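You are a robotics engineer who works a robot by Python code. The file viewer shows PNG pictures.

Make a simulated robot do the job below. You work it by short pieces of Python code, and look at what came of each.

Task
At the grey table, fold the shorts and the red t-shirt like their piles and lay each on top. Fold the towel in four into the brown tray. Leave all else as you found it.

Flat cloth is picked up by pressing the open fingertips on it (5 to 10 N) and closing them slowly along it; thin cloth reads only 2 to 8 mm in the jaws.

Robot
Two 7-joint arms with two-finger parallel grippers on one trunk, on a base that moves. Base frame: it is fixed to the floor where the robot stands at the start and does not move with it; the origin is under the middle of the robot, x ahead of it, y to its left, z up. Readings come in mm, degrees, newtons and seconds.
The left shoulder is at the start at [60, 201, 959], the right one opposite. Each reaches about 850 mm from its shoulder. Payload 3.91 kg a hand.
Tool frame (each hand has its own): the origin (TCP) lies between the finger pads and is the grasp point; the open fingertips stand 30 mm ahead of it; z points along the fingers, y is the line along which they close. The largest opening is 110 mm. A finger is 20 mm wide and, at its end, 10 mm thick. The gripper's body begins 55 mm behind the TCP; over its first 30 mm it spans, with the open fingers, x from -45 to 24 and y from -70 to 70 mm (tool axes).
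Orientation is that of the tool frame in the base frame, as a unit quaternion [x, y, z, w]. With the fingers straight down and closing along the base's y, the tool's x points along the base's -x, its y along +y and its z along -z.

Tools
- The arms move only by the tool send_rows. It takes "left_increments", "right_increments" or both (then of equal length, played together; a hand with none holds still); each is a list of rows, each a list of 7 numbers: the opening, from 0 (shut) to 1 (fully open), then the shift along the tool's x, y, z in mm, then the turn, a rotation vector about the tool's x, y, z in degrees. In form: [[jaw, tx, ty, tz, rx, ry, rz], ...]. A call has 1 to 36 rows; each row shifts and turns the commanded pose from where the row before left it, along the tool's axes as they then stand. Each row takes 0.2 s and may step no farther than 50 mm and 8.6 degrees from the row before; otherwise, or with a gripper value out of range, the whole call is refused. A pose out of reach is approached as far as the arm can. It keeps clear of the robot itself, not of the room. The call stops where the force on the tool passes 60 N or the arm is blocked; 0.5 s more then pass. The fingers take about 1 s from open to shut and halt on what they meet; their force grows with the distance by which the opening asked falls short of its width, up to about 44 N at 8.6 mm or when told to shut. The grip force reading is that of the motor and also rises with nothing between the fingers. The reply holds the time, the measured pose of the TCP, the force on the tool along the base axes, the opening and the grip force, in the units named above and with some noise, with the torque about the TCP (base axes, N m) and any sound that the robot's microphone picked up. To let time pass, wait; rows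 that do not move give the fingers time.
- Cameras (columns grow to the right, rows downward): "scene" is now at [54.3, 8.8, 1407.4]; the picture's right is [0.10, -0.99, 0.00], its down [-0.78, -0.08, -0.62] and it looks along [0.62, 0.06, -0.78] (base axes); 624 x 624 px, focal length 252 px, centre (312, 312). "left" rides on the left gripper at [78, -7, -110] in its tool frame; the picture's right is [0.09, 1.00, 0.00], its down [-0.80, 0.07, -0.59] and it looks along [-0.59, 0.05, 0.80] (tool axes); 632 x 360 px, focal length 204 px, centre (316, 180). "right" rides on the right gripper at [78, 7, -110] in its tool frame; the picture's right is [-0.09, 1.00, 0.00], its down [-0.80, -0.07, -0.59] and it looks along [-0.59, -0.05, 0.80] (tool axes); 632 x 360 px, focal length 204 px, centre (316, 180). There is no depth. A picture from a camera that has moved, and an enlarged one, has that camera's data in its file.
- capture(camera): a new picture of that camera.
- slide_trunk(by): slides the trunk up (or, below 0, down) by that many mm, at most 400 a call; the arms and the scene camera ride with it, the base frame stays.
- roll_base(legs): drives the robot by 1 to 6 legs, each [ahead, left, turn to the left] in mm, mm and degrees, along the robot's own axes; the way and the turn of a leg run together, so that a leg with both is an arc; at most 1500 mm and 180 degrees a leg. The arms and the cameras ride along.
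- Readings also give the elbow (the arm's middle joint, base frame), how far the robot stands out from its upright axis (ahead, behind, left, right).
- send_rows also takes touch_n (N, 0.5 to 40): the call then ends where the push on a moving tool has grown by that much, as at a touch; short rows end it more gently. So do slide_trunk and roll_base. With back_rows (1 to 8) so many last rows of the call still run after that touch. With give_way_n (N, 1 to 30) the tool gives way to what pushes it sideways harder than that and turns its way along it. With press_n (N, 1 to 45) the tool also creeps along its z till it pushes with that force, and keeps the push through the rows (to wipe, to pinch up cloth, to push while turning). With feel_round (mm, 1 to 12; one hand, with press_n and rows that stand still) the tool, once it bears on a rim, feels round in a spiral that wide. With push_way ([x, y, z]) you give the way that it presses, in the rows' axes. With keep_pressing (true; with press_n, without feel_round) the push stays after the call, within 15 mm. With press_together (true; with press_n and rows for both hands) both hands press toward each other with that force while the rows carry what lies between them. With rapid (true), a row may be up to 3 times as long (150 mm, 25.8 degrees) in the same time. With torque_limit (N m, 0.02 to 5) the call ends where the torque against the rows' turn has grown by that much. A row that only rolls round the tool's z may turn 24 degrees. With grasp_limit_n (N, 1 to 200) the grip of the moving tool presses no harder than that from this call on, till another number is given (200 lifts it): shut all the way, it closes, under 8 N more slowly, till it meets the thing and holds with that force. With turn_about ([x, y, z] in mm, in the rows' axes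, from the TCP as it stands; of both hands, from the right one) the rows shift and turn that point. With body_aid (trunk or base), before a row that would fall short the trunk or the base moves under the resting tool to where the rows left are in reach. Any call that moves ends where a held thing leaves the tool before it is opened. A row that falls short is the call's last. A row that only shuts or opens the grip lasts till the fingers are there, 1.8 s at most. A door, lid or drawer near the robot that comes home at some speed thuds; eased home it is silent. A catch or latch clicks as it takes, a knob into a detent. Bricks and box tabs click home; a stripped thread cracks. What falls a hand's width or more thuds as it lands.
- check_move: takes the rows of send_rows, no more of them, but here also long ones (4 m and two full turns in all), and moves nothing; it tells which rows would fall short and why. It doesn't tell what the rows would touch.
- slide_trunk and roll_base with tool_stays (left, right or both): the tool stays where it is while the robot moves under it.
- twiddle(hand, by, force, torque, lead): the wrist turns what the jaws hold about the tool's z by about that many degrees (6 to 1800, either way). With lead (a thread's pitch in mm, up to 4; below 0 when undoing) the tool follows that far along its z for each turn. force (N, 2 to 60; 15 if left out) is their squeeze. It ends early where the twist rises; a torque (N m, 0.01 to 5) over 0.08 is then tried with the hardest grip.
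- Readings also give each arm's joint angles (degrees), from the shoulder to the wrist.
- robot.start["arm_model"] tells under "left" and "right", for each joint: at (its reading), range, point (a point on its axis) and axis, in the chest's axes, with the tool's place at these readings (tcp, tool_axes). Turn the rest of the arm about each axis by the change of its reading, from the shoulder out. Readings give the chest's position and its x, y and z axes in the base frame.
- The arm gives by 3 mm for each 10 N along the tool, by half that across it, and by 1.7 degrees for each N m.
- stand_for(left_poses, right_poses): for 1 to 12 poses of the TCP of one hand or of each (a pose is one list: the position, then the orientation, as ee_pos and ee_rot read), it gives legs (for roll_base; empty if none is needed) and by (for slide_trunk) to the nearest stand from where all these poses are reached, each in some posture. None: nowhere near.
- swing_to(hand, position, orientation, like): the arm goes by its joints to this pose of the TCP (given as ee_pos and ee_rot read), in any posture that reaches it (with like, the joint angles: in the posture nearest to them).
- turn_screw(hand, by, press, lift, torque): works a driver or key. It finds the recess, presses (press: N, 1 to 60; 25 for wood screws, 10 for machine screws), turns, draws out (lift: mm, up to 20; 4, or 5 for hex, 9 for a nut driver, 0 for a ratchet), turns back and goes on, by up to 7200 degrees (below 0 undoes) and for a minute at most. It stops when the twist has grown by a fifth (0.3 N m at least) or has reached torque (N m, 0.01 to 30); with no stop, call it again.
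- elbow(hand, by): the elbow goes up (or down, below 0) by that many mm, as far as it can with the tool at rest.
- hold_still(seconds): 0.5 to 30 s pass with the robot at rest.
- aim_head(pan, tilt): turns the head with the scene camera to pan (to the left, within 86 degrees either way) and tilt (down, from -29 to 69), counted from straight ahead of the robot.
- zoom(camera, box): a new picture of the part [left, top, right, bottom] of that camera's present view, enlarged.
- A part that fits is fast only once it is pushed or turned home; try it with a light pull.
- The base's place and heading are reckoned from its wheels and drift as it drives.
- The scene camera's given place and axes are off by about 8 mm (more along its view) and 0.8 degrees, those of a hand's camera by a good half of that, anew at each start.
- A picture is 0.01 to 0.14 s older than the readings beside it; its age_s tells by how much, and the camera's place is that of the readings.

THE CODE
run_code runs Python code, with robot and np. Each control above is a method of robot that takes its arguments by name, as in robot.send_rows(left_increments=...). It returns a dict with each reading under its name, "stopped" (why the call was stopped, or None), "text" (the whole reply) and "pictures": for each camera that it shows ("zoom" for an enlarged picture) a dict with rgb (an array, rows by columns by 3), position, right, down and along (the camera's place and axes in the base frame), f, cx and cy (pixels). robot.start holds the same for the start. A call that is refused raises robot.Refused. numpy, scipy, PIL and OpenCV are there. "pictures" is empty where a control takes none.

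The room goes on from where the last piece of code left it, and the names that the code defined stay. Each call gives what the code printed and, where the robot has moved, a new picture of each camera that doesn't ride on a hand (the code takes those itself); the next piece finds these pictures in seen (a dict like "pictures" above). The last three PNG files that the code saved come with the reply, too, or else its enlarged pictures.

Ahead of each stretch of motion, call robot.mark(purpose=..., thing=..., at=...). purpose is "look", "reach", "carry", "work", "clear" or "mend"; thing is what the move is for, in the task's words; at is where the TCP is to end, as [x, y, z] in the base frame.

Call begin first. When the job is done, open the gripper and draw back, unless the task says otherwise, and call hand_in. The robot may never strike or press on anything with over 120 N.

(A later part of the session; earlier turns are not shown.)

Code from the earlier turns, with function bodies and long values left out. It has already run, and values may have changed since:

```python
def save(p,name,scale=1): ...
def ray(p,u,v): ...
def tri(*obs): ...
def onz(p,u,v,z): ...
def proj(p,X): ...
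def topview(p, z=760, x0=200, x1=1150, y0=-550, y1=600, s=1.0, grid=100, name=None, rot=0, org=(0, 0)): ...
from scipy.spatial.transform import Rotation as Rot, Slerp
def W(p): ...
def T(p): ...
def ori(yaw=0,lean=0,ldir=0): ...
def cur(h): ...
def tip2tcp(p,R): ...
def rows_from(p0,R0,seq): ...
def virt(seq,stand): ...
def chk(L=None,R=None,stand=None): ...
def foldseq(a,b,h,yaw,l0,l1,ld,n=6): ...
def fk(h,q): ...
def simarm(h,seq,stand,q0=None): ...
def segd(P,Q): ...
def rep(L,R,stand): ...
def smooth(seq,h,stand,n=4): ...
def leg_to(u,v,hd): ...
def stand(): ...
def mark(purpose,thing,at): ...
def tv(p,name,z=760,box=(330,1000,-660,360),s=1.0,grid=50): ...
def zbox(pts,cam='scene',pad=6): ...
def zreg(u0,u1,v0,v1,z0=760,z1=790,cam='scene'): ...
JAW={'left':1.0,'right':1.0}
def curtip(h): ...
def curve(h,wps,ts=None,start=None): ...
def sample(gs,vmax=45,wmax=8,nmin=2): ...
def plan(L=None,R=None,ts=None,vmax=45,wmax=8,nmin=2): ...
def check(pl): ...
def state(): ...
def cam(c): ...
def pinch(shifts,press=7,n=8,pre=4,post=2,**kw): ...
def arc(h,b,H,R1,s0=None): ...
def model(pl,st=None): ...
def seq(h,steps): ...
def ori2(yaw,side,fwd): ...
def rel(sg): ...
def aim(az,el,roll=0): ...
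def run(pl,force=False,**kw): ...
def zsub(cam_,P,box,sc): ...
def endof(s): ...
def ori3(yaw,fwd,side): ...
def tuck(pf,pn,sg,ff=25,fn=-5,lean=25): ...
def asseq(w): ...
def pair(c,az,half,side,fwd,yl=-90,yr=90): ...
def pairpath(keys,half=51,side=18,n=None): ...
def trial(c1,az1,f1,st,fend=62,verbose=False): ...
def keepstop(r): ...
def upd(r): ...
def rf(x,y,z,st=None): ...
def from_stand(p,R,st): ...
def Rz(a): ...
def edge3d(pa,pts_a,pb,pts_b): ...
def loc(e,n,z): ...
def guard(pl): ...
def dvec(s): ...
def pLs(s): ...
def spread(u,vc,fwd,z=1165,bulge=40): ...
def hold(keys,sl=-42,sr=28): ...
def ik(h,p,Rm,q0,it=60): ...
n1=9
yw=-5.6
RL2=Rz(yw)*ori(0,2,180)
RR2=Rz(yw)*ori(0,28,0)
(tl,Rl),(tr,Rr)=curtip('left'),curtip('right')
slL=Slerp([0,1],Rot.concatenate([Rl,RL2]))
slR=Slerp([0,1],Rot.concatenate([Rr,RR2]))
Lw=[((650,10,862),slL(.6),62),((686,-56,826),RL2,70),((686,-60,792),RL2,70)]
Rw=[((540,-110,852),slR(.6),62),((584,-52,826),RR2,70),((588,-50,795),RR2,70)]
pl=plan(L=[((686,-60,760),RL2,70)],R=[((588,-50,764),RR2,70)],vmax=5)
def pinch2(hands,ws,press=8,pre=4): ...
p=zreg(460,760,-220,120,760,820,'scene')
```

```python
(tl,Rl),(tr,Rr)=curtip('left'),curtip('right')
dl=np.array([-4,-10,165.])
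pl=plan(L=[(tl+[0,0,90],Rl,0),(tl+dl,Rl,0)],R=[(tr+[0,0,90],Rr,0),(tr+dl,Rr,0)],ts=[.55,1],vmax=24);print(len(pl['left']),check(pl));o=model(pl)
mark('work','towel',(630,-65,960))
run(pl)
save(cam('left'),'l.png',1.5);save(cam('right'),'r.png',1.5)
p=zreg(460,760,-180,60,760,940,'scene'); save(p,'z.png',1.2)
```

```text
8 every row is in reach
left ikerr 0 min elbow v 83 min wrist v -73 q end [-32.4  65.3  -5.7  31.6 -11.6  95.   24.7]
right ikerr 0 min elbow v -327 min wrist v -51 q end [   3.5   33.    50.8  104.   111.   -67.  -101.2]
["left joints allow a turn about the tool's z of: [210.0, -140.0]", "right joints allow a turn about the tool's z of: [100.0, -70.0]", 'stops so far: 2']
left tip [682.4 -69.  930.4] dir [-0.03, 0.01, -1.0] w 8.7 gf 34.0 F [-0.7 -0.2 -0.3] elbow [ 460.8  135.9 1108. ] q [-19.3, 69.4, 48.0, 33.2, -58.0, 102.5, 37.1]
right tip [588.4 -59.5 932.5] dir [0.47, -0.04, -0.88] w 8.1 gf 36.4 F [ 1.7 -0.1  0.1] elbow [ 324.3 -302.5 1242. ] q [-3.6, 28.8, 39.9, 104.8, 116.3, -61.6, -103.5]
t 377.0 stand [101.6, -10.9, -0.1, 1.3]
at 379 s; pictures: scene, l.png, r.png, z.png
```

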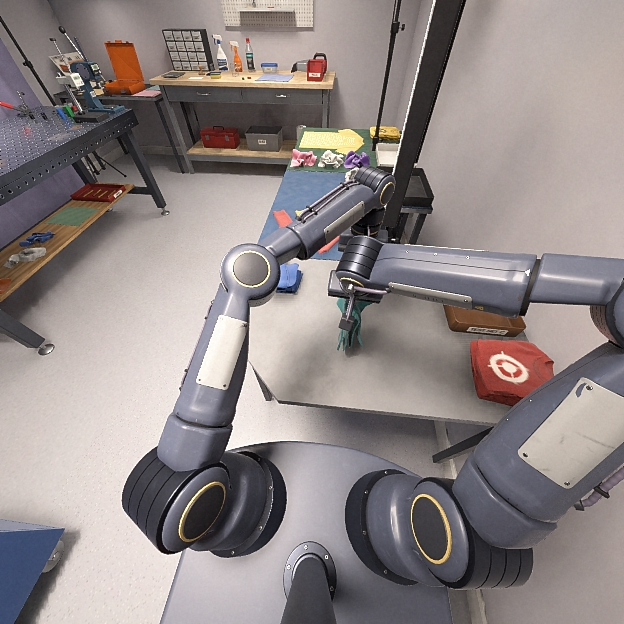

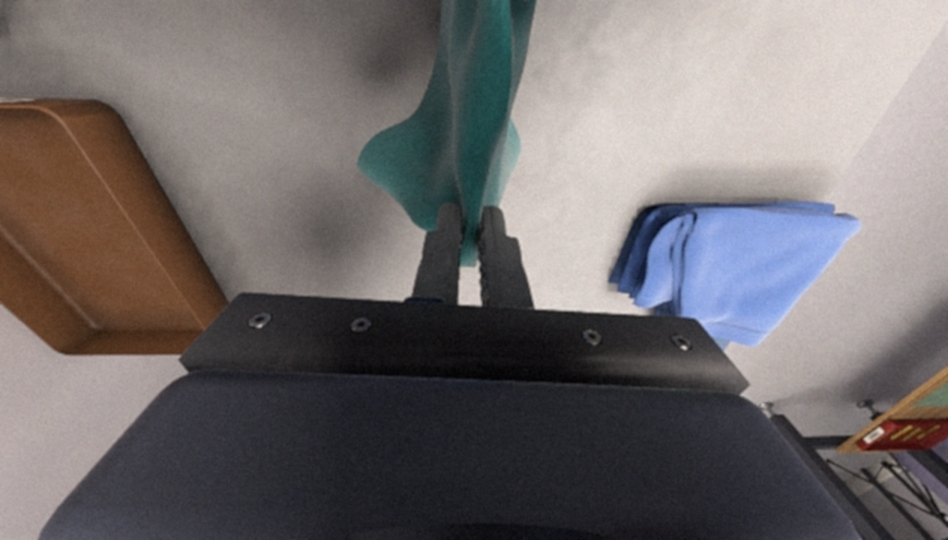

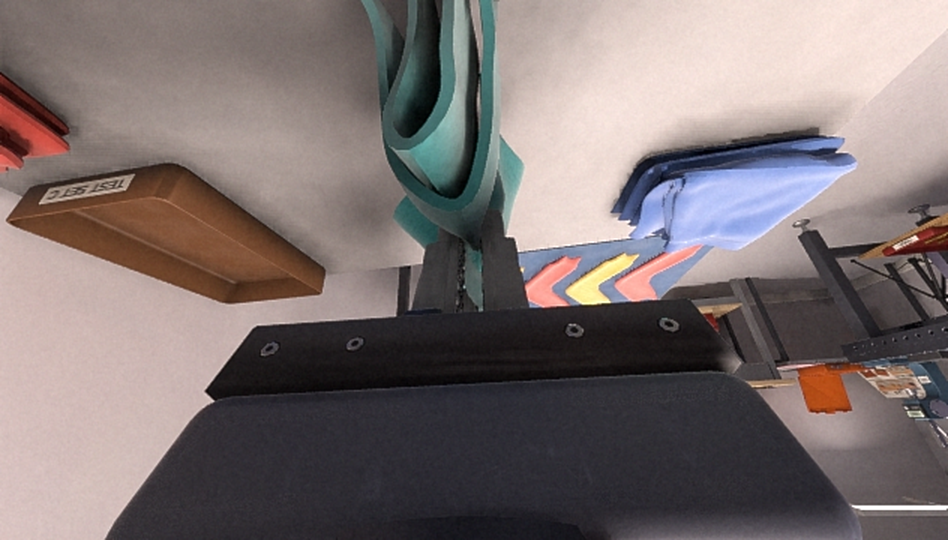

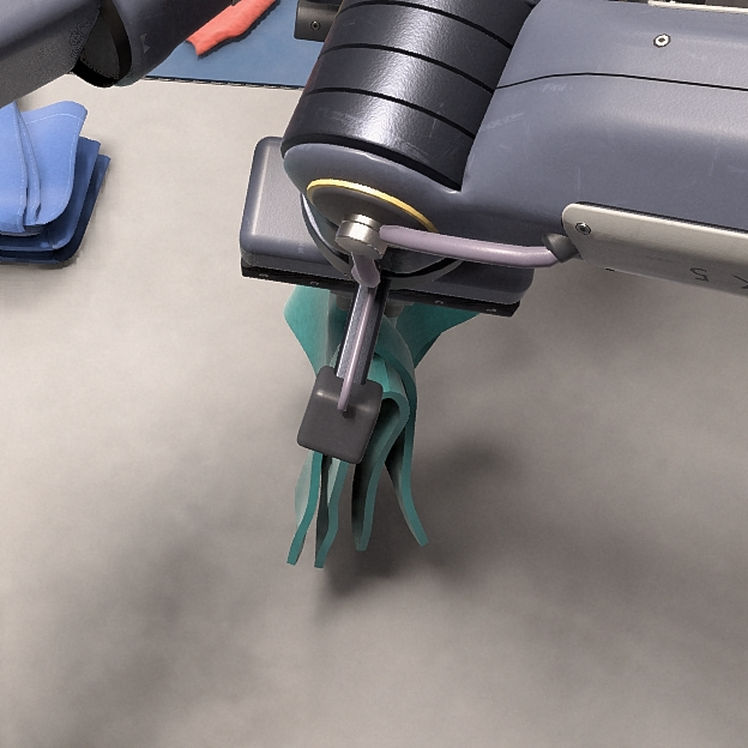

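```python
mark('clear','towel',(560,150,1010))
run({'left':seq('left',[((0,0,0),None,25),((0,0,3),None,45),((0,0,10),None,55),((0,0,18),None,55)])})
save(cam('left'),'l.png',1.5);save(cam('right'),'r.png',1.5)
p=zreg(460,760,-180,60,760,940,'scene'); save(p,'z.png',1.2)
```

```text
["left joints allow a turn about the tool's z of: [200.0, -140.0]", 'stops so far: 2']
left tip [682.6 -69.3 961. ] dir [-0.03, 0.0, -1.0] w 54.8 gf 0.0 F [ 0.2 -0.4  0.2] elbow [ 453.4  119.5 1114. ] q [-22.6, 69.2, 47.3, 25.8, -57.7, 106.9, 33.8]
right tip [588.2 -59.5 932. ] dir [0.47, -0.04, -0.88] w 8.1 gf 36.8 F [ 0.8  0.  -0.1] elbow [ 324.6 -301.5 1242. ] q [-3.6, 28.8, 39.9, 104.9, 116.3, -61.6, -103.4]
t 381.8 stand [101.6, -10.9, -0.1, 1.3]
at 384 s; pictures: scene, l.png, r.png, z.png
```

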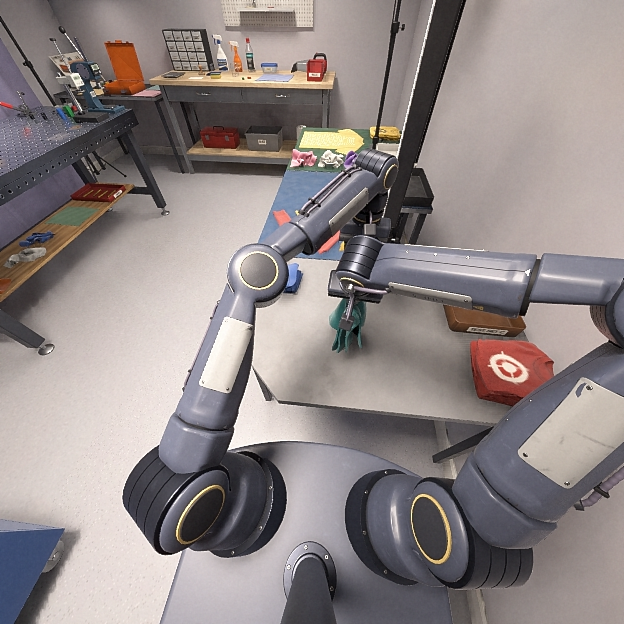

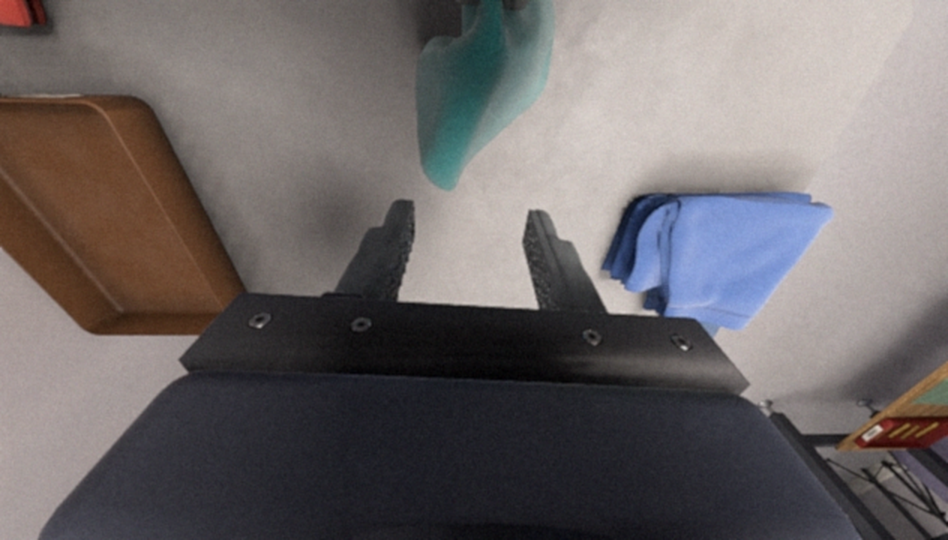

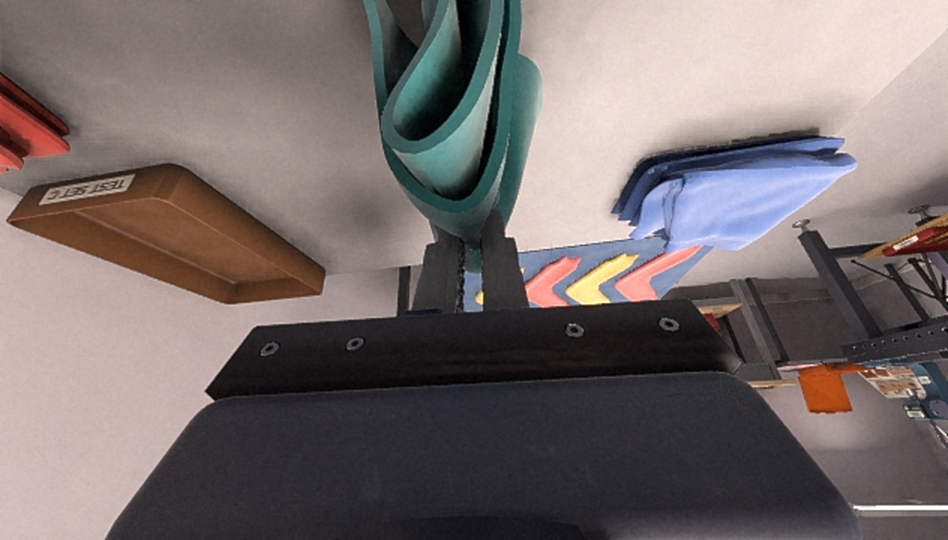

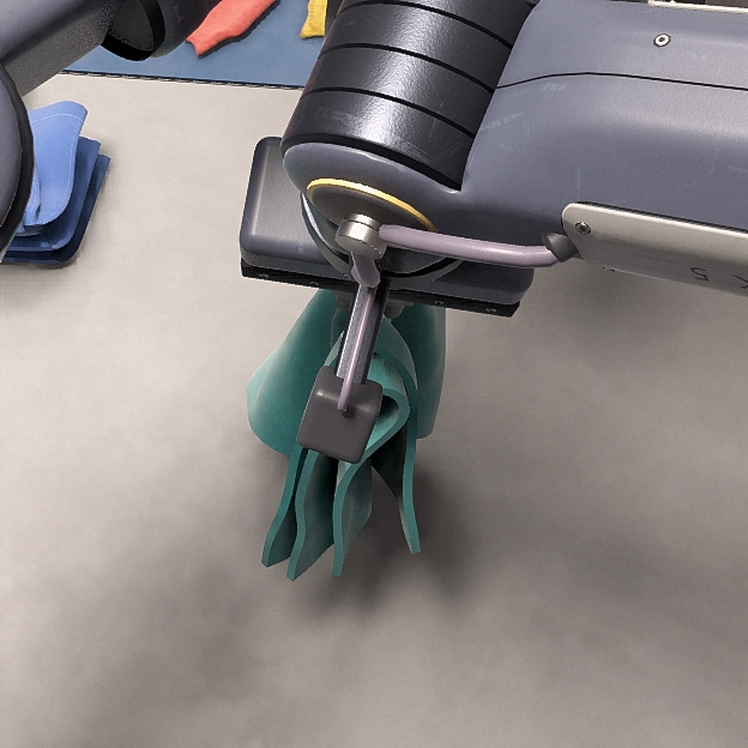

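```python
zl=robot.zoom(camera='left',box=[230,0,410,150])['pictures']['zoom'];save(zl,'zl.png',2)
zr=robot.zoom(camera='right',box=[220,0,420,215])['pictures']['zoom'];save(zr,'zr.png',2)
print(zl['rgb'].shape,zr['rgb'].shape)
for zz in(930,900,870,840): print(zz,T(onz(cam('left'),443/1.5,188/1.5,zz)).round(0))
```

```text
(360, 632, 3) (360, 632, 3)
930 [670. -87. 930.]
900 [681. -90. 900.]
870 [692. -94. 870.]
840 [702. -97. 840.]
at 384 s; pictures: zl.png, zr.png
```

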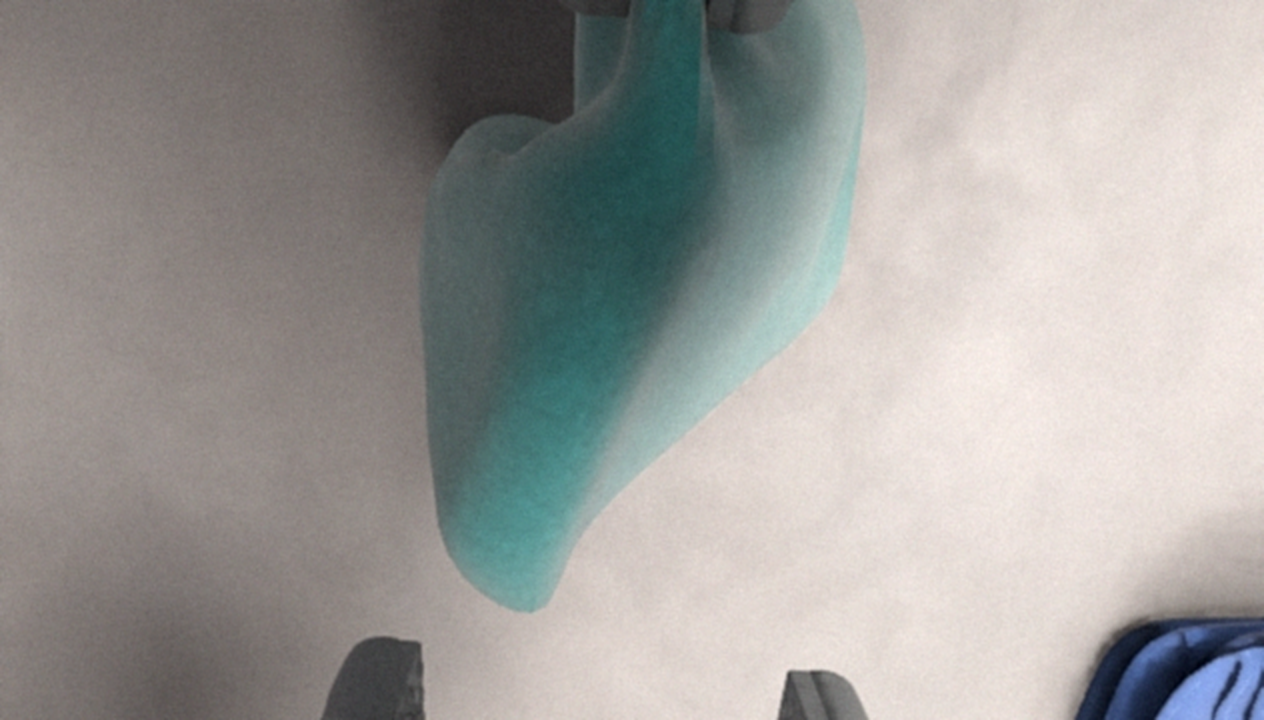

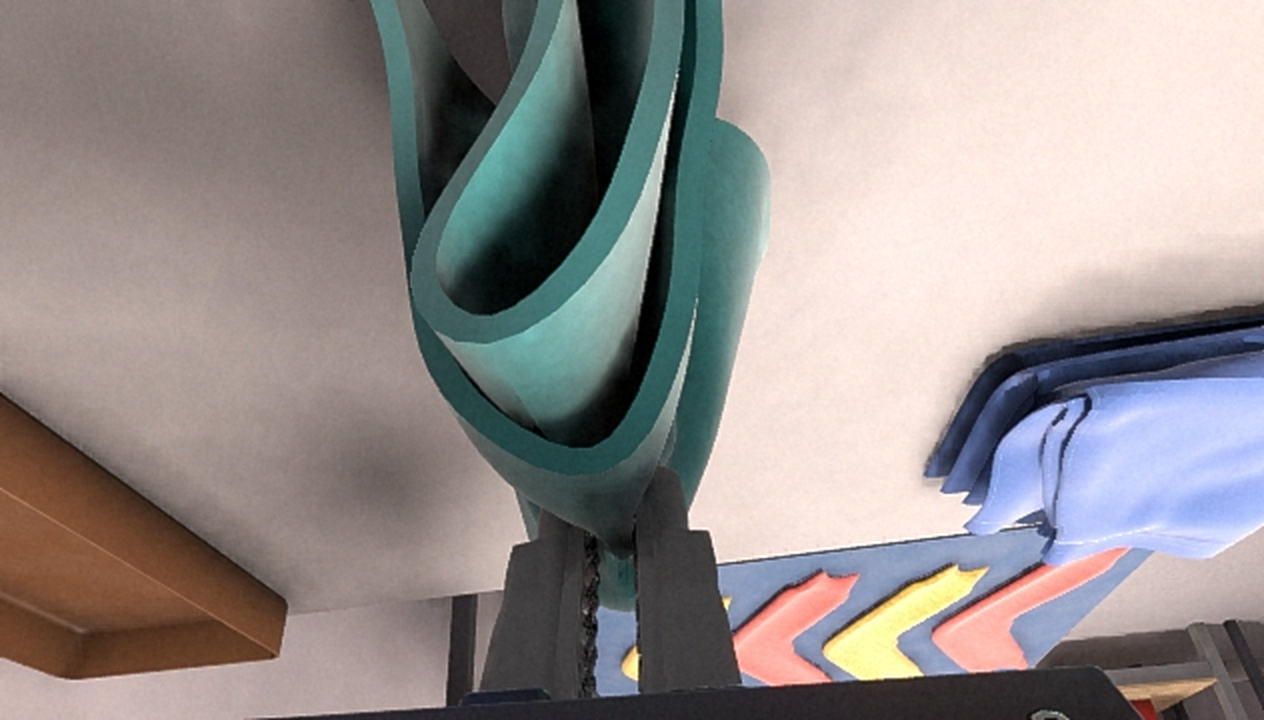

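```python
(tl,Rl),(tr,Rr)=curtip('left'),curtip('right')
RR3=Rz(-3)*ori(0,52,0);RL3=Rz(-12)*ori(0,0,0)
pl=plan(L=[((688,-80,962),RL3,62)],R=[((585,-52,936),RR3,0)],vmax=25,wmax=6);print(len(pl['left']),check(pl));o=model(pl)
mark('reach','towel',(688,-80,935))
run(pl)
zl=robot.zoom(camera='left',box=[210,0,430,215])['pictures']['zoom'];save(zl,'zl.png',2)
zr=robot.zoom(camera='right',box=[210,0,430,215])['pictures']['zoom'];save(zr,'zr.png',2)
p=zreg(520,740,-140,20,820,980,'scene'); save(p,'z.png',1.2)
```

```text
6 every row is in reach
left ikerr 0 min elbow v 67 min wrist v -80 q end [-34.3  68.  -10.9  21.9  -7.4 100.5  16.7]
right ikerr 0 min elbow v -315 min wrist v -48 q end [-20.4  25.2  23.3 121.5  83.4 -53.1 -69.5]
["left joints allow a turn about the tool's z of: [200.0, -150.0]", "right joints allow a turn about the tool's z of: [240.0, -100.0]", 'stops so far: 2']
left tip [687.8 -80.5 962.1] dir [0.0, 0.0, -1.0] w 61.8 gf 0.1 F [-0.1 -0.4  0.1] elbow [ 451.6  109.4 1114. ] q [-24.3, 70.0, 46.7, 24.3, -58.9, 105.5, 26.8]
right tip [584.4 -51.2 935.8] dir [0.78, -0.04, -0.62] w 8.1 gf 36.5 F [ 0.8 -0.5 -0.2] elbow [ 308.7 -284.6 1255. ] q [-12.0, 26.3, 33.9, 122.4, 82.1, -57.6, -69.9]
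t 385.4 stand [101.6, -10.9, -0.1, 1.3]
at 387 s; pictures: scene, zl.png, zr.png, z.png
```

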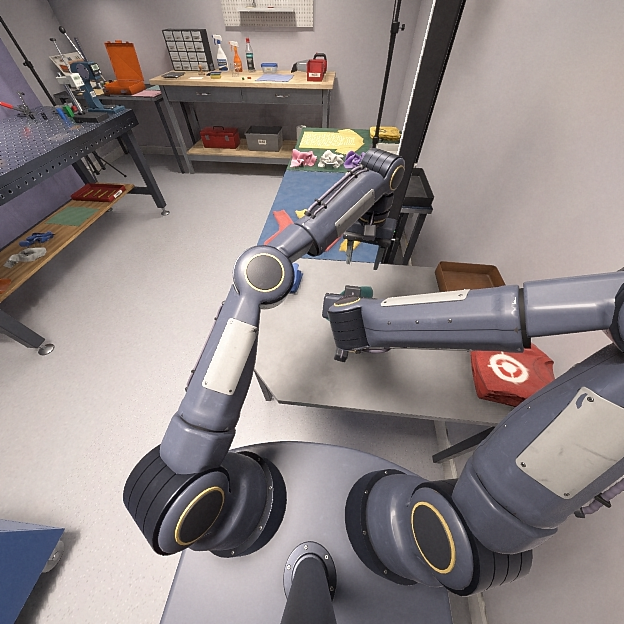

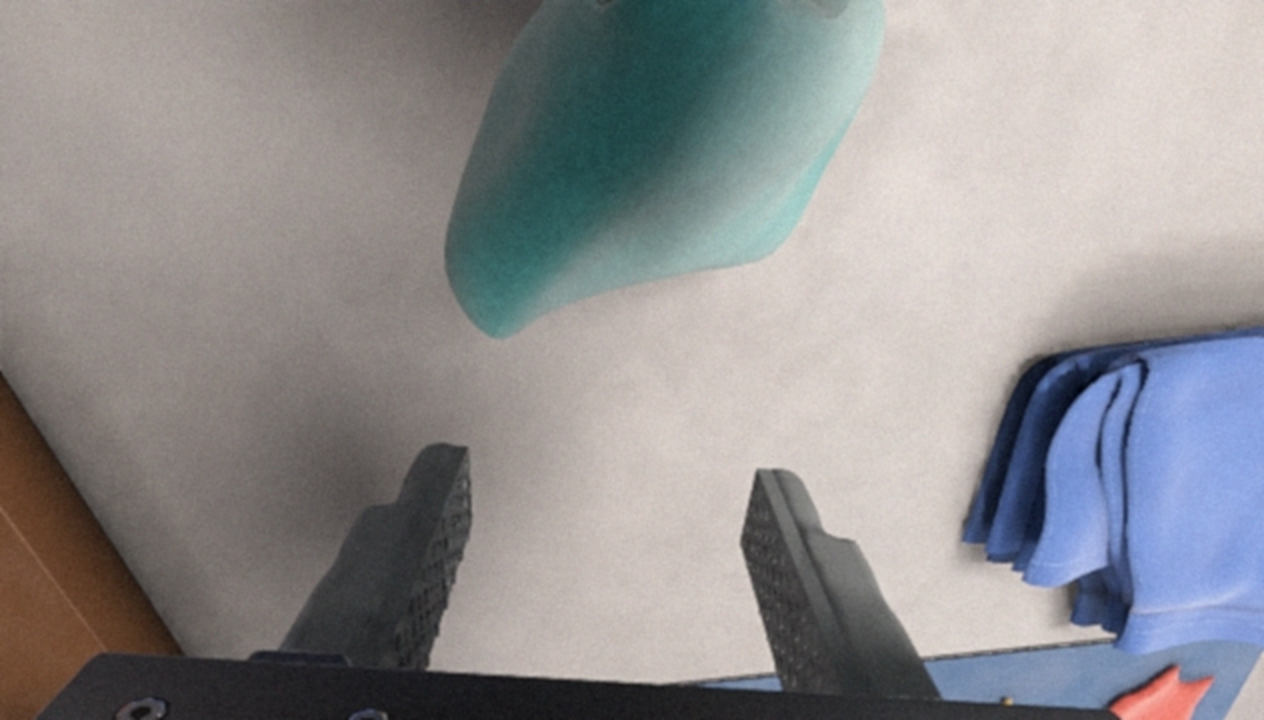

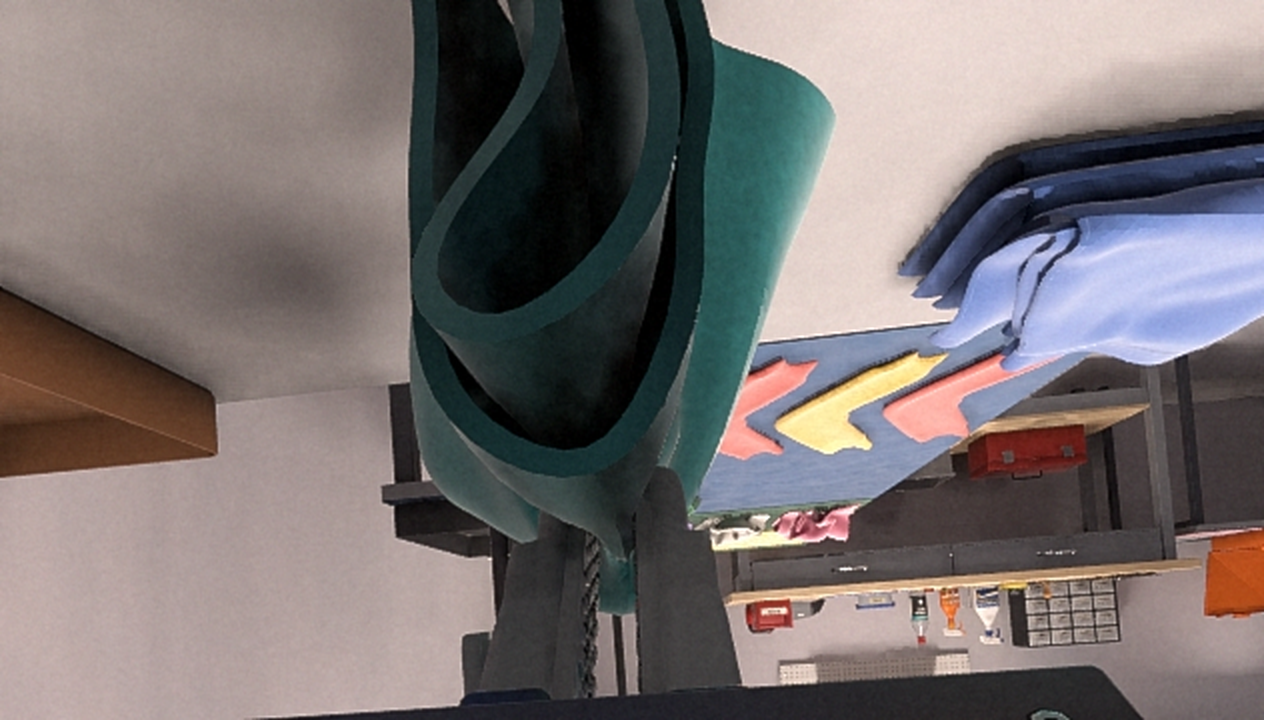

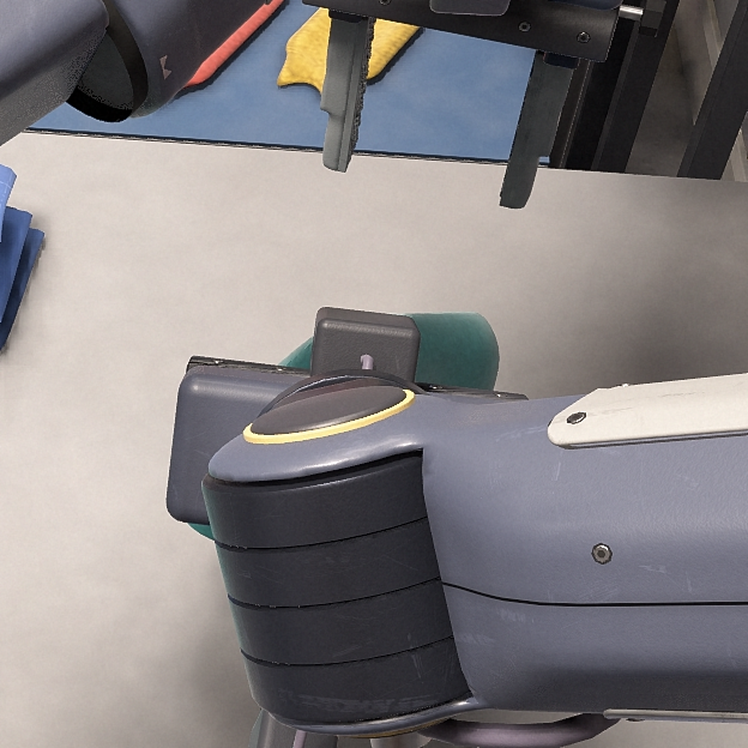

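```python
x,e=tri((zl,500/2,333/2),(zr,527/2,541/2),(p,478/1.2,316/1.2));K=T(x);print(K.round(0),e)
x,e=tri((zl,500/2,333/2),(p,478/1.2,316/1.2));print(T(x).round(0),e)
x,e=tri((zl,500/2,333/2),(zr,527/2,541/2));print(T(x).round(0),e)
print(K-curtip('right')[0])
```

```text
[ 650. -101.  928.] [5.0, 11.4, 9.3]
[ 657. -109.  912.] [0.8, 0.8]
[653. -98. 931.] [7.2, 7.2]
[ 65.3 -49.7  -7.8]
at 387 s; pictures: none, as the robot has not moved
```

```python
K=np.array([657,-109,912.])
for yaw,ln in((-42,0),(-48,8),(-55,12)):
    R1=ori(yaw,ln,-130);tg=K+[-11,9,-26]
    pl=plan(L=[(tg+[8,-2,58],R1,64),(tg,R1,62)],vmax=22,wmax=8);c=check(pl);print(yaw,ln,c)
    if c.strip()=='every row is in reach': break
o=model(pl)
run(pl)
zl=robot.zoom(camera='left',box=[210,40,430,215])['pictures']['zoom'];save(zl,'zl.png',2)
zr=robot.zoom(camera='right',box=[210,40,430,215])['pictures']['zoom'];save(zr,'zr.png',2)
p=zreg(560,740,-160,-20,850,980,'scene'); save(p,'z.png',1.2)
```

```text
-42 0 every row is in reach
left ikerr 0 min elbow v 61 min wrist v -102 q end [-40.9  61.8 -17.4  50.5  -1.7  79.5 -10.4]
["left joints allow a turn about the tool's z of: [180.0, -170.0]", 'stops so far: 2']
left tip [645.3 -99.7 885.6] dir [-0.0, 0.0, -1.0] w 61.8 gf 0.2 F [ 0.1 -0.3  0.4] elbow [ 464.9  154.7 1105. ] q [-15.8, 68.6, 50.5, 51.0, -59.4, 93.3, 13.1]
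right tip [584.5 -51.2 935.8] dir [0.78, -0.04, -0.62] w 8.1 gf 36.3 F [ 0.5 -0.5 -0.1] elbow [ 308.4 -285.5 1255. ] q [-11.9, 26.3, 33.9, 122.3, 82.3, -57.6, -70.2]
t 389.2 stand [101.6, -10.9, -0.1, 1.1]
at 389 s; pictures: scene, zl.png, zr.png, z.png
```

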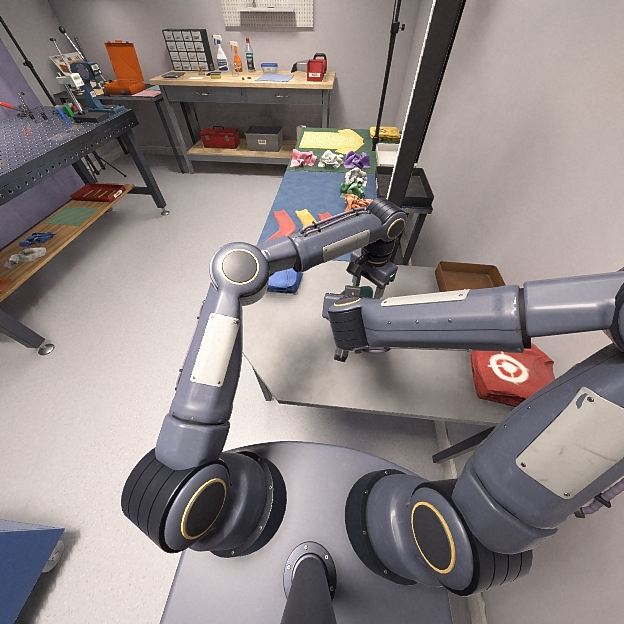

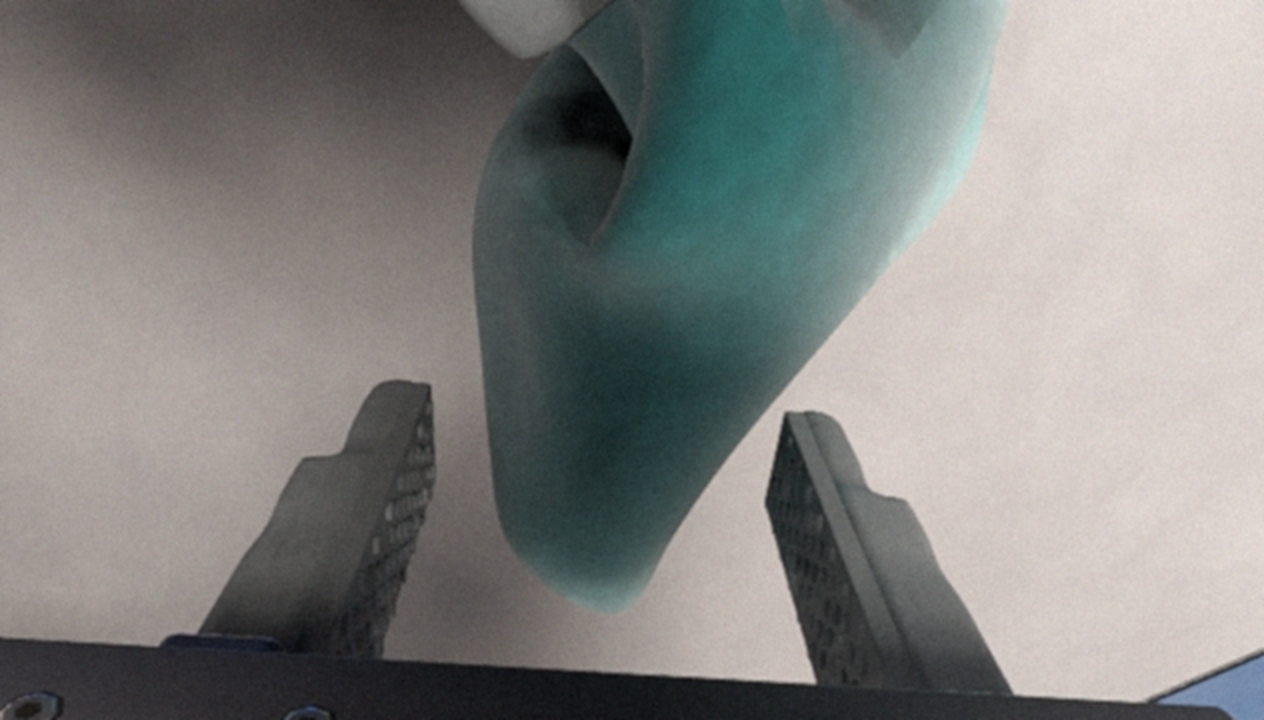

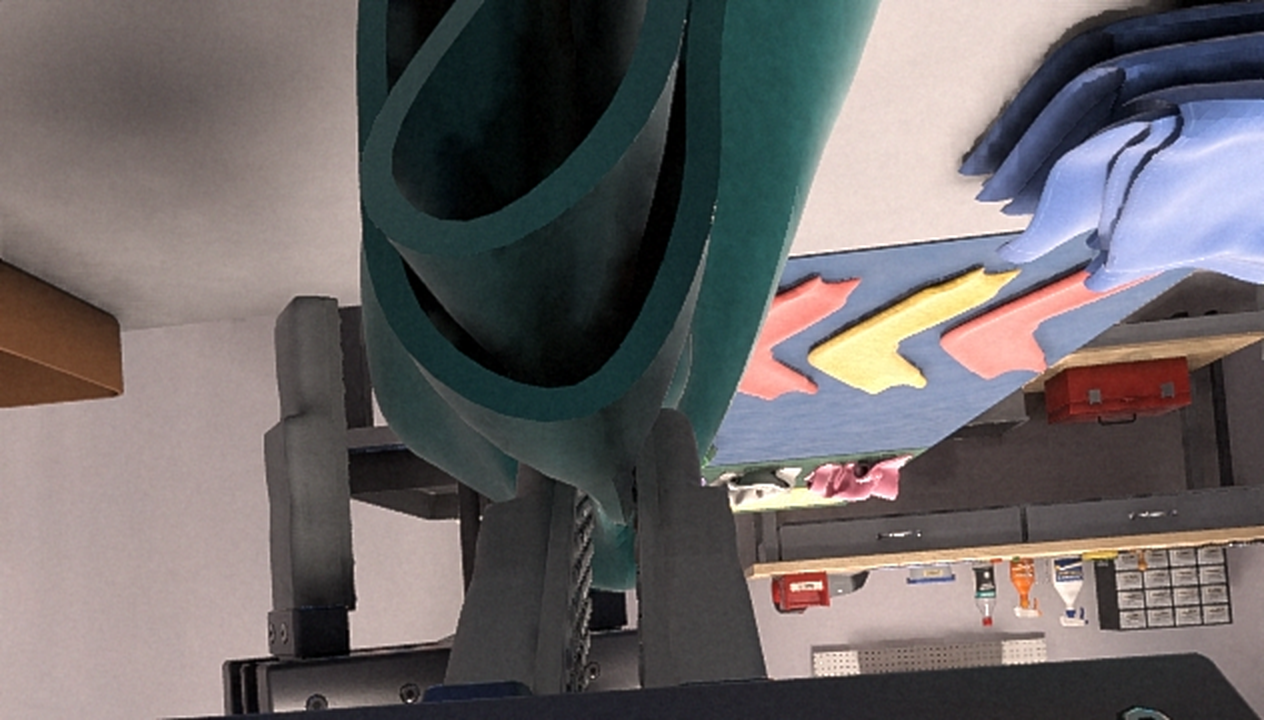

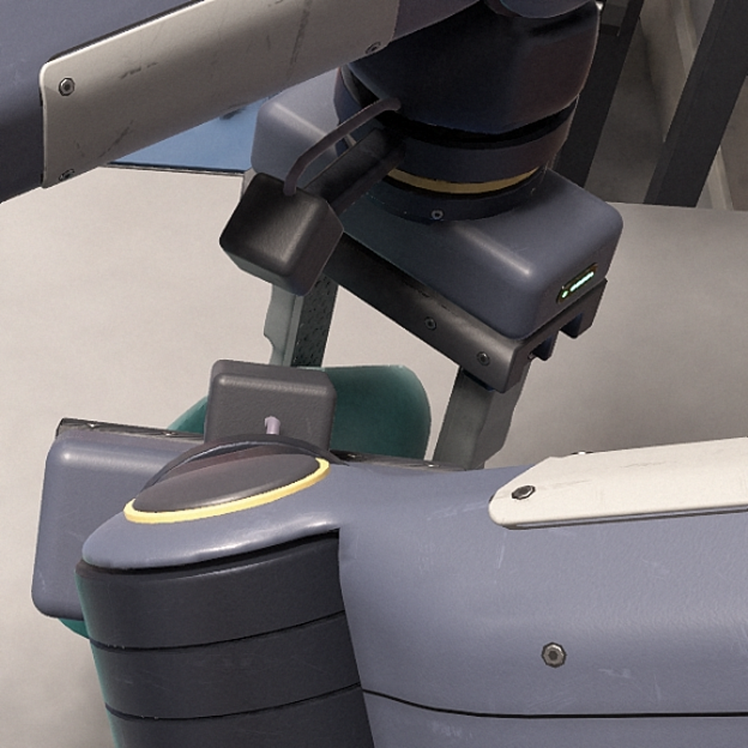

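```python
run({'left':seq('left',[((0,0,0),None,0)]*2)},force=True)
(tl,Rl),(tr,Rr)=curtip('left'),curtip('right')
RLa=ori(-45,20,-45)
Lw=[((630,-95,1005),RLa,0)];Rw=[((562,-38,1010),Rz(-12)*ori(0,55,0),0)]
pl=plan(L=Lw,R=Rw,vmax=26,wmax=7);print(len(pl['left']),check(pl));o=model(pl)
print([round(np.linalg.norm(a[0]+a[1].apply([0,0,10])-b[0]-b[1].apply([0,0,12]))) for a,b in zip(pl['left'],pl['right'])])
```

```text
["left joints allow a turn about the tool's z of: [180.0, -170.0]", 'stops so far: 2']
left tip [645.2 -99.9 886.1] dir [-0.0, 0.0, -1.0] w 9.9 gf 43.0 F [ 0.2 -0.4  0. ] elbow [ 465.7  156.5 1102. ] q [-15.4, 68.9, 52.1, 51.1, -60.5, 93.8, 13.2]
right tip [584.5 -51.2 935.9] dir [0.78, -0.04, -0.62] w 8.1 gf 37.0 F [ 0.7 -0.5  0.2] elbow [ 307.4 -285.1 1255. ] q [-11.9, 26.1, 34.0, 122.2, 82.4, -57.6, -70.4]
t 391.1 stand [101.6, -10.9, -0.1, 0.3]
6 every row is in reach
left ikerr 0 min elbow v 154 min wrist v -94 q end [-28.3  40.1  14.5  67.1 -24.2  67.8  -0.3]
right ikerr 0 min elbow v -278 min wrist v -37 q end [-45.   20.4   7.4 113.8 101.1 -62.5 -75.2]
[97, 95, 94, 94, 95, 95]
at 392 s; pictures: scene
```

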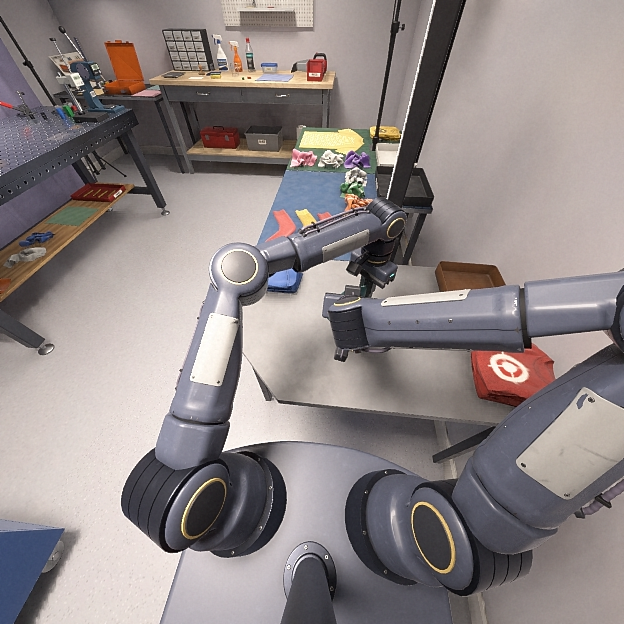

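```python
mark('work','towel',(600,-40,1050))
run(pl,quiet=True)
(tl,Rl),(tr,Rr)=curtip('left'),curtip('right');zr_=Rr.apply([0,0,1])
sR=seq('right',[((0,0,0),None,22),((0,0,0),None,36),(-zr_*12+[0,0,4],None,44),(-zr_*24+[0,0,4],None,48)]);sL=seq('left',[((0,0,0),None,0)]*4)
RLp=ori2(-90,-55,0);RRp=ori2(90,58,0)
slL=Slerp([0,1],Rot.concatenate([Rl,RLp]));slR=Slerp([0,1],Rot.concatenate([Rr,RRp]))
eR=endof(sR)
Lw=[((634,-88,1020),slL(.15),0),((620,-45,1040),slL(.6),0),((600,-10,1048),RLp,0)]
Rw=[((512,-95,1045),slR(.2),55),((535,-170,1040),slR(.62),70),((590,-150,1025),RRp,85)]
ts=[.25,.65,1]
b=sample([curve('left',Lw,ts),curve('right',Rw,ts,start=eR)],36,8.2,2)
pl={'left':sL+b[0],'right':sR+b[1]}
print(len(pl['left']),check(pl));o=model(pl)
print([round(segd(x[2],y[2])) for x,y in zip(o['left'],o['right'])])
for x,y in list(zip(o['left'],o['right']))[::2]: print(x[0].round(0),y[0].round(0),y[2][1].round(0))
guard(pl)
```

```text
["left joints allow a turn about the tool's z of: [190.0, -170.0]", "right joints allow a turn about the tool's z of: [240.0, -100.0]", 'stops so far: 2']
18 right hand would fall short: row 14, 15, 16, 17, 18 (row 14: joint 2, 7 at its end (1 is at the shoulder); short by 12.0 mm and 8.0 degrees; another posture of the arm reaches the last pose; with body_aid the robot looks for a place from which the rows are in reach)
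left ikerr 0 min elbow v 215 min wrist v -37 q end [ 25.7  37.9  59.2  81.4   0.   61.6 -67. ]
right ikerr 190 min elbow v -530 min wrist v -426 q end [-128.   -83.   -42.1   86.9  111.6 -103.2 -171. ]
[136, 136, 142, 145, 159, 172, 186, 198, 215, 236, 257, 276, 287, 301, 324, 351, 381, 395]
[ -8.  50.  56.  68. -56.  79.  15.] [-25.  23.  32. 114.  95. -71. -74.] [ 280. -266. 1271.]
[-12.  46.  46.  68. -48.  75.  12.] [-34.  20.  23. 114. 100. -69. -75.] [ 256. -260. 1280.]
[-16.  43.  37.  68. -40.  71.   7.] [-42.  12.  15. 118. 105. -64. -81.] [ 210. -283. 1287.]
[-16.  39.  31.  69. -30.  66.  -4.] [ -34.   -7.   10.  128.  110.  -41. -105.] [ 126. -349. 1267.]
[-14.  35.  26.  73. -17.  60. -19.] [ -60.  -19.  -29.  129.  124.  -29. -143.] [ 106. -411. 1228.]
[-11.  30.  22.  77.  -4.  57. -37.] [ -98.  -49.  -55.  123.  116.  -52. -163.] [ 196. -526. 1082.]
[  4.  31.  37.  80.  -3.  57. -46.] [-126.  -83.  -42.  113.  101.  -92. -171.] [ 359. -481.  906.]
[ 12.  32.  43.  81.   3.  58. -59.] [-128.  -83.  -42.  102.  107.  -97. -171.] [ 366. -476.  908.]
[ 22.  35.  53.  81.   4.  61. -68.] [-128.  -83.  -42.   90.  111. -102. -171.] [ 366. -476.  908.]
Traceback (most recent call last):
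  File "code146", line 16, in <module>
    guard(pl)
    ~~~~~^^^^
  File "code124", line 5, in guard
    if e>6: raise RuntimeError(f'{h}: model cannot follow ({e:.0f})')
            ^^^^^^^^^^^^^^^^^^^^^^^^^^^^^^^^^^^^^^^^^^^^^^^^^^^^^^^^^
RuntimeError: right: model cannot follow (190)
at 394 s; pictures: scene
```

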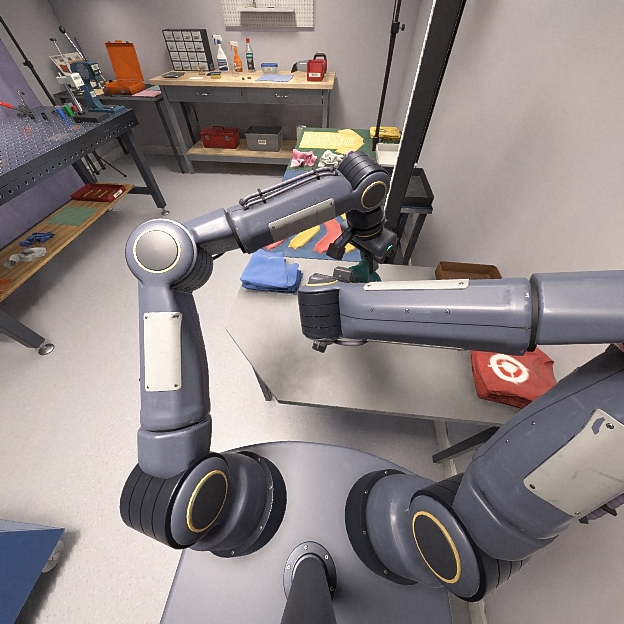

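```python
def hand_path(az,el,elm,z,u,dz=0):
    RLp=ori(az-180+8,52,az-180+8);slL=Slerp([0,1],Rot.concatenate([Rl,RLp]))
    e=np.array([np.cos(np.radians(az)),np.sin(np.radians(az)),0]);c=np.array([u,-20,z*1.])
    Lw=[((634,-88,1020),slL(.15),0),((0.5*(634+u),-45,z+55),slL(.6),0),(c+[0,0,55],RLp,0)]
    Rw=[((515,-100,1040),aim(5,0.6*35+.4*elm,90),55),((525,-165,z+10),aim(az*.6,elm,90),70),(c-e*125,aim(az,el,90),85)]
    b=sample([curve('left',Lw,[.25,.65,1]),curve('right',Rw,[.25,.65,1],start=eR)],36,8.2,2)
    return {'left':sL+b[0],'right':sR+b[1]}
for a in [(75,12,8,985,610),(80,15,5,985,630),(70,10,10,975,640),(85,20,0,985,620)]:
    pl=hand_path(*a);print(a,len(pl['left']),check(pl)[:110]);o=model(pl)
    print('   ',[(round(y[0][4]),round(y[0][5]),round(y[2][1,2])) for y in o['right'][4::2]])
```

```text
(75, 12, 8, 985, 610) 17 every row is in reach
left ikerr 0 min elbow v 215 min wrist v -37 q end [ 16.9  41.2  51.6  72.7   0.1  70.1 -71.6]
right ikerr 0 min elbow v -541 min wrist v -366 q end [-109.8  -53.9  -97.2  105.1    3.9   44.2  -84.1]
    [(102, -65, 1287), (86, -44, 1270), (42, -20, 1245), (-13, -10, 1165), (-15, 10, 1046), (7, 31, 1063), (4, 44, 1059)]
(80, 15, 5, 985, 630) 18 every row is in reach
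left ikerr 0 min elbow v 215 min wrist v -37 q end [ 16.3  41.5  50.7  71.7  -1.   67.  -68.4]
right ikerr 0 min elbow v -547 min wrist v -373 q end [-118.2  -56.1 -100.    93.6   -2.    53.8  -80.2]
    [(102, -65, 1287), (84, -46, 1271), (41, -22, 1248), (-19, -13, 1177), (-25, 7, 1022), (-3, 29, 1035), (4, 49, 1070)]
(70, 10, 10, 975, 640) 16 every row is in reach
left ikerr 0 min elbow v 215 min wrist v -37 q end [ 11.   47.8  46.5  60.5  -0.   78.7 -76.8]
right ikerr 0 min elbow v -543 min wrist v -357 q end [-110.7  -55.7  -99.3  106.5    5.6   36.9  -86.8]
    [(102, -65, 1287), (86, -43, 1269), (34, -18, 1245), (-21, -9, 1152), (-21, 13, 1035), (1, 32, 1040)]
(85, 20, 0, 985, 620) 19 every row is in reach
left ikerr 0 min elbow v 214 min wrist v -37 q end [ 15.7  35.4  45.4  78.5   5.   60.5 -68.5]
right ikerr 0 min elbow v -550 min wrist v -377 q end [-122.3  -56.4  -99.6   87.9   -7.8   62.   -76.3]
    [(101, -65, 1287), (81, -47, 1272), (34, -25, 1250), (-28, -19, 1183), (-46, 7, 979), (-21, 29, 971), (-4, 47, 1044), (-8, 62, 1054)]
at 394 s; pictures: scene
```

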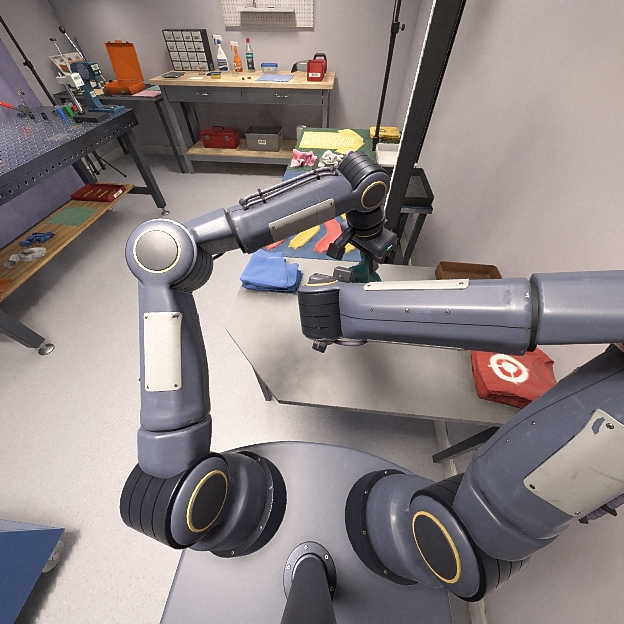

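```python
RLp=ori2(-90,-55,0);slL=Slerp([0,1],Rot.concatenate([Rl,RLp]))
Lw=[((642,-85,1022),slL(.15),0),((640,-25,1042),slL(.6),0),((615,25,1048),RLp,0)]
Rw=[((522,-45,1042),Rr,52),((515,-85,1045),aim(0,36,90),60),((520,-125,1045),aim(12,36,90),70)]
b=sample([curve('left',Lw,[.25,.65,1]),curve('right',Rw,[.25,.65,1],start=eR)],30,7.5,2)
pl={'left':sL+b[0],'right':sR+b[1]}
print(len(pl['left']),check(pl));o=model(pl);guard(pl)
print([round(segd(x[2],y[2])) for x,y in zip(o['left'],o['right'])])
RRp=ori2(90,60,0);tR=np.array([612,-125,1010.])
sol=simarm('right',[(tip2tcp(tR,RRp),RRp,1)]*6,stand(),[20,15,5,105,40,70,-135])[-1];print(sol[0].round(0),sol[1],sol[2].round(0))
def fkT(h,q,st=None):
    st=st or stand();x,Rm,pts,axs=fk(h,np.array(q,float));Rs=Rz(st[2]);o_=np.array([st[0],st[1],958.6+st[3]])
    return Rs.apply(x+Rm[:,2]*30)+o_,Rs*Rot.from_matrix(Rm),Rs.apply(pts[3])+o_
q0=o['right'][-1][0]
for s in np.linspace(0,1,7):
    t_,R_t,el_=fkT('right',q0+(sol[0]-q0)*s);print(t_.round(0),R_t.apply([0,0,1]).round(2),el_.round(0))
```

```text
13 every row is in reach
left ikerr 0 min elbow v 216 min wrist v -37 q end [ 26.7  36.9  54.6  77.5   4.   66.7 -72.5]
right ikerr 0 min elbow v -388 min wrist v -165 q end [ -63.3  -12.6  -24.2  127.7  112.8  -39.7 -118.6]
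[136, 136, 142, 145, 159, 175, 183, 199, 221, 245, 268, 292, 304]
[ 34.  34.  43.  81.  18.  72. -92.] 0.002929489018669232 [[ 160. -213.  960.]
 [ 316. -409. 1186.]
 [ 612. -329. 1128.]
 [ 612. -212. 1060.]]
[ 520. -125. 1045.] [ 0.8  0.2 -0.6] [ 126. -388. 1247.]
[ 579.  -78. 1117.] [ 0.9  0.3 -0.3] [ 140. -348. 1269.]
[ 614.  -24. 1145.] [ 0.8  0.5 -0.2] [ 174. -320. 1280.]
[ 630.   12. 1133.] [ 0.7  0.7 -0.3] [ 220. -312. 1277.]
[ 633.   10. 1097.] [ 0.4  0.8 -0.3] [ 267. -326. 1260.]
[ 627.  -36. 1054.] [ 0.2  0.9 -0.4] [ 302. -360. 1229.]
[ 612. -125. 1010.] [ 0.   0.9 -0.5] [ 316. -409. 1186.]
at 394 s; pictures: scene
```

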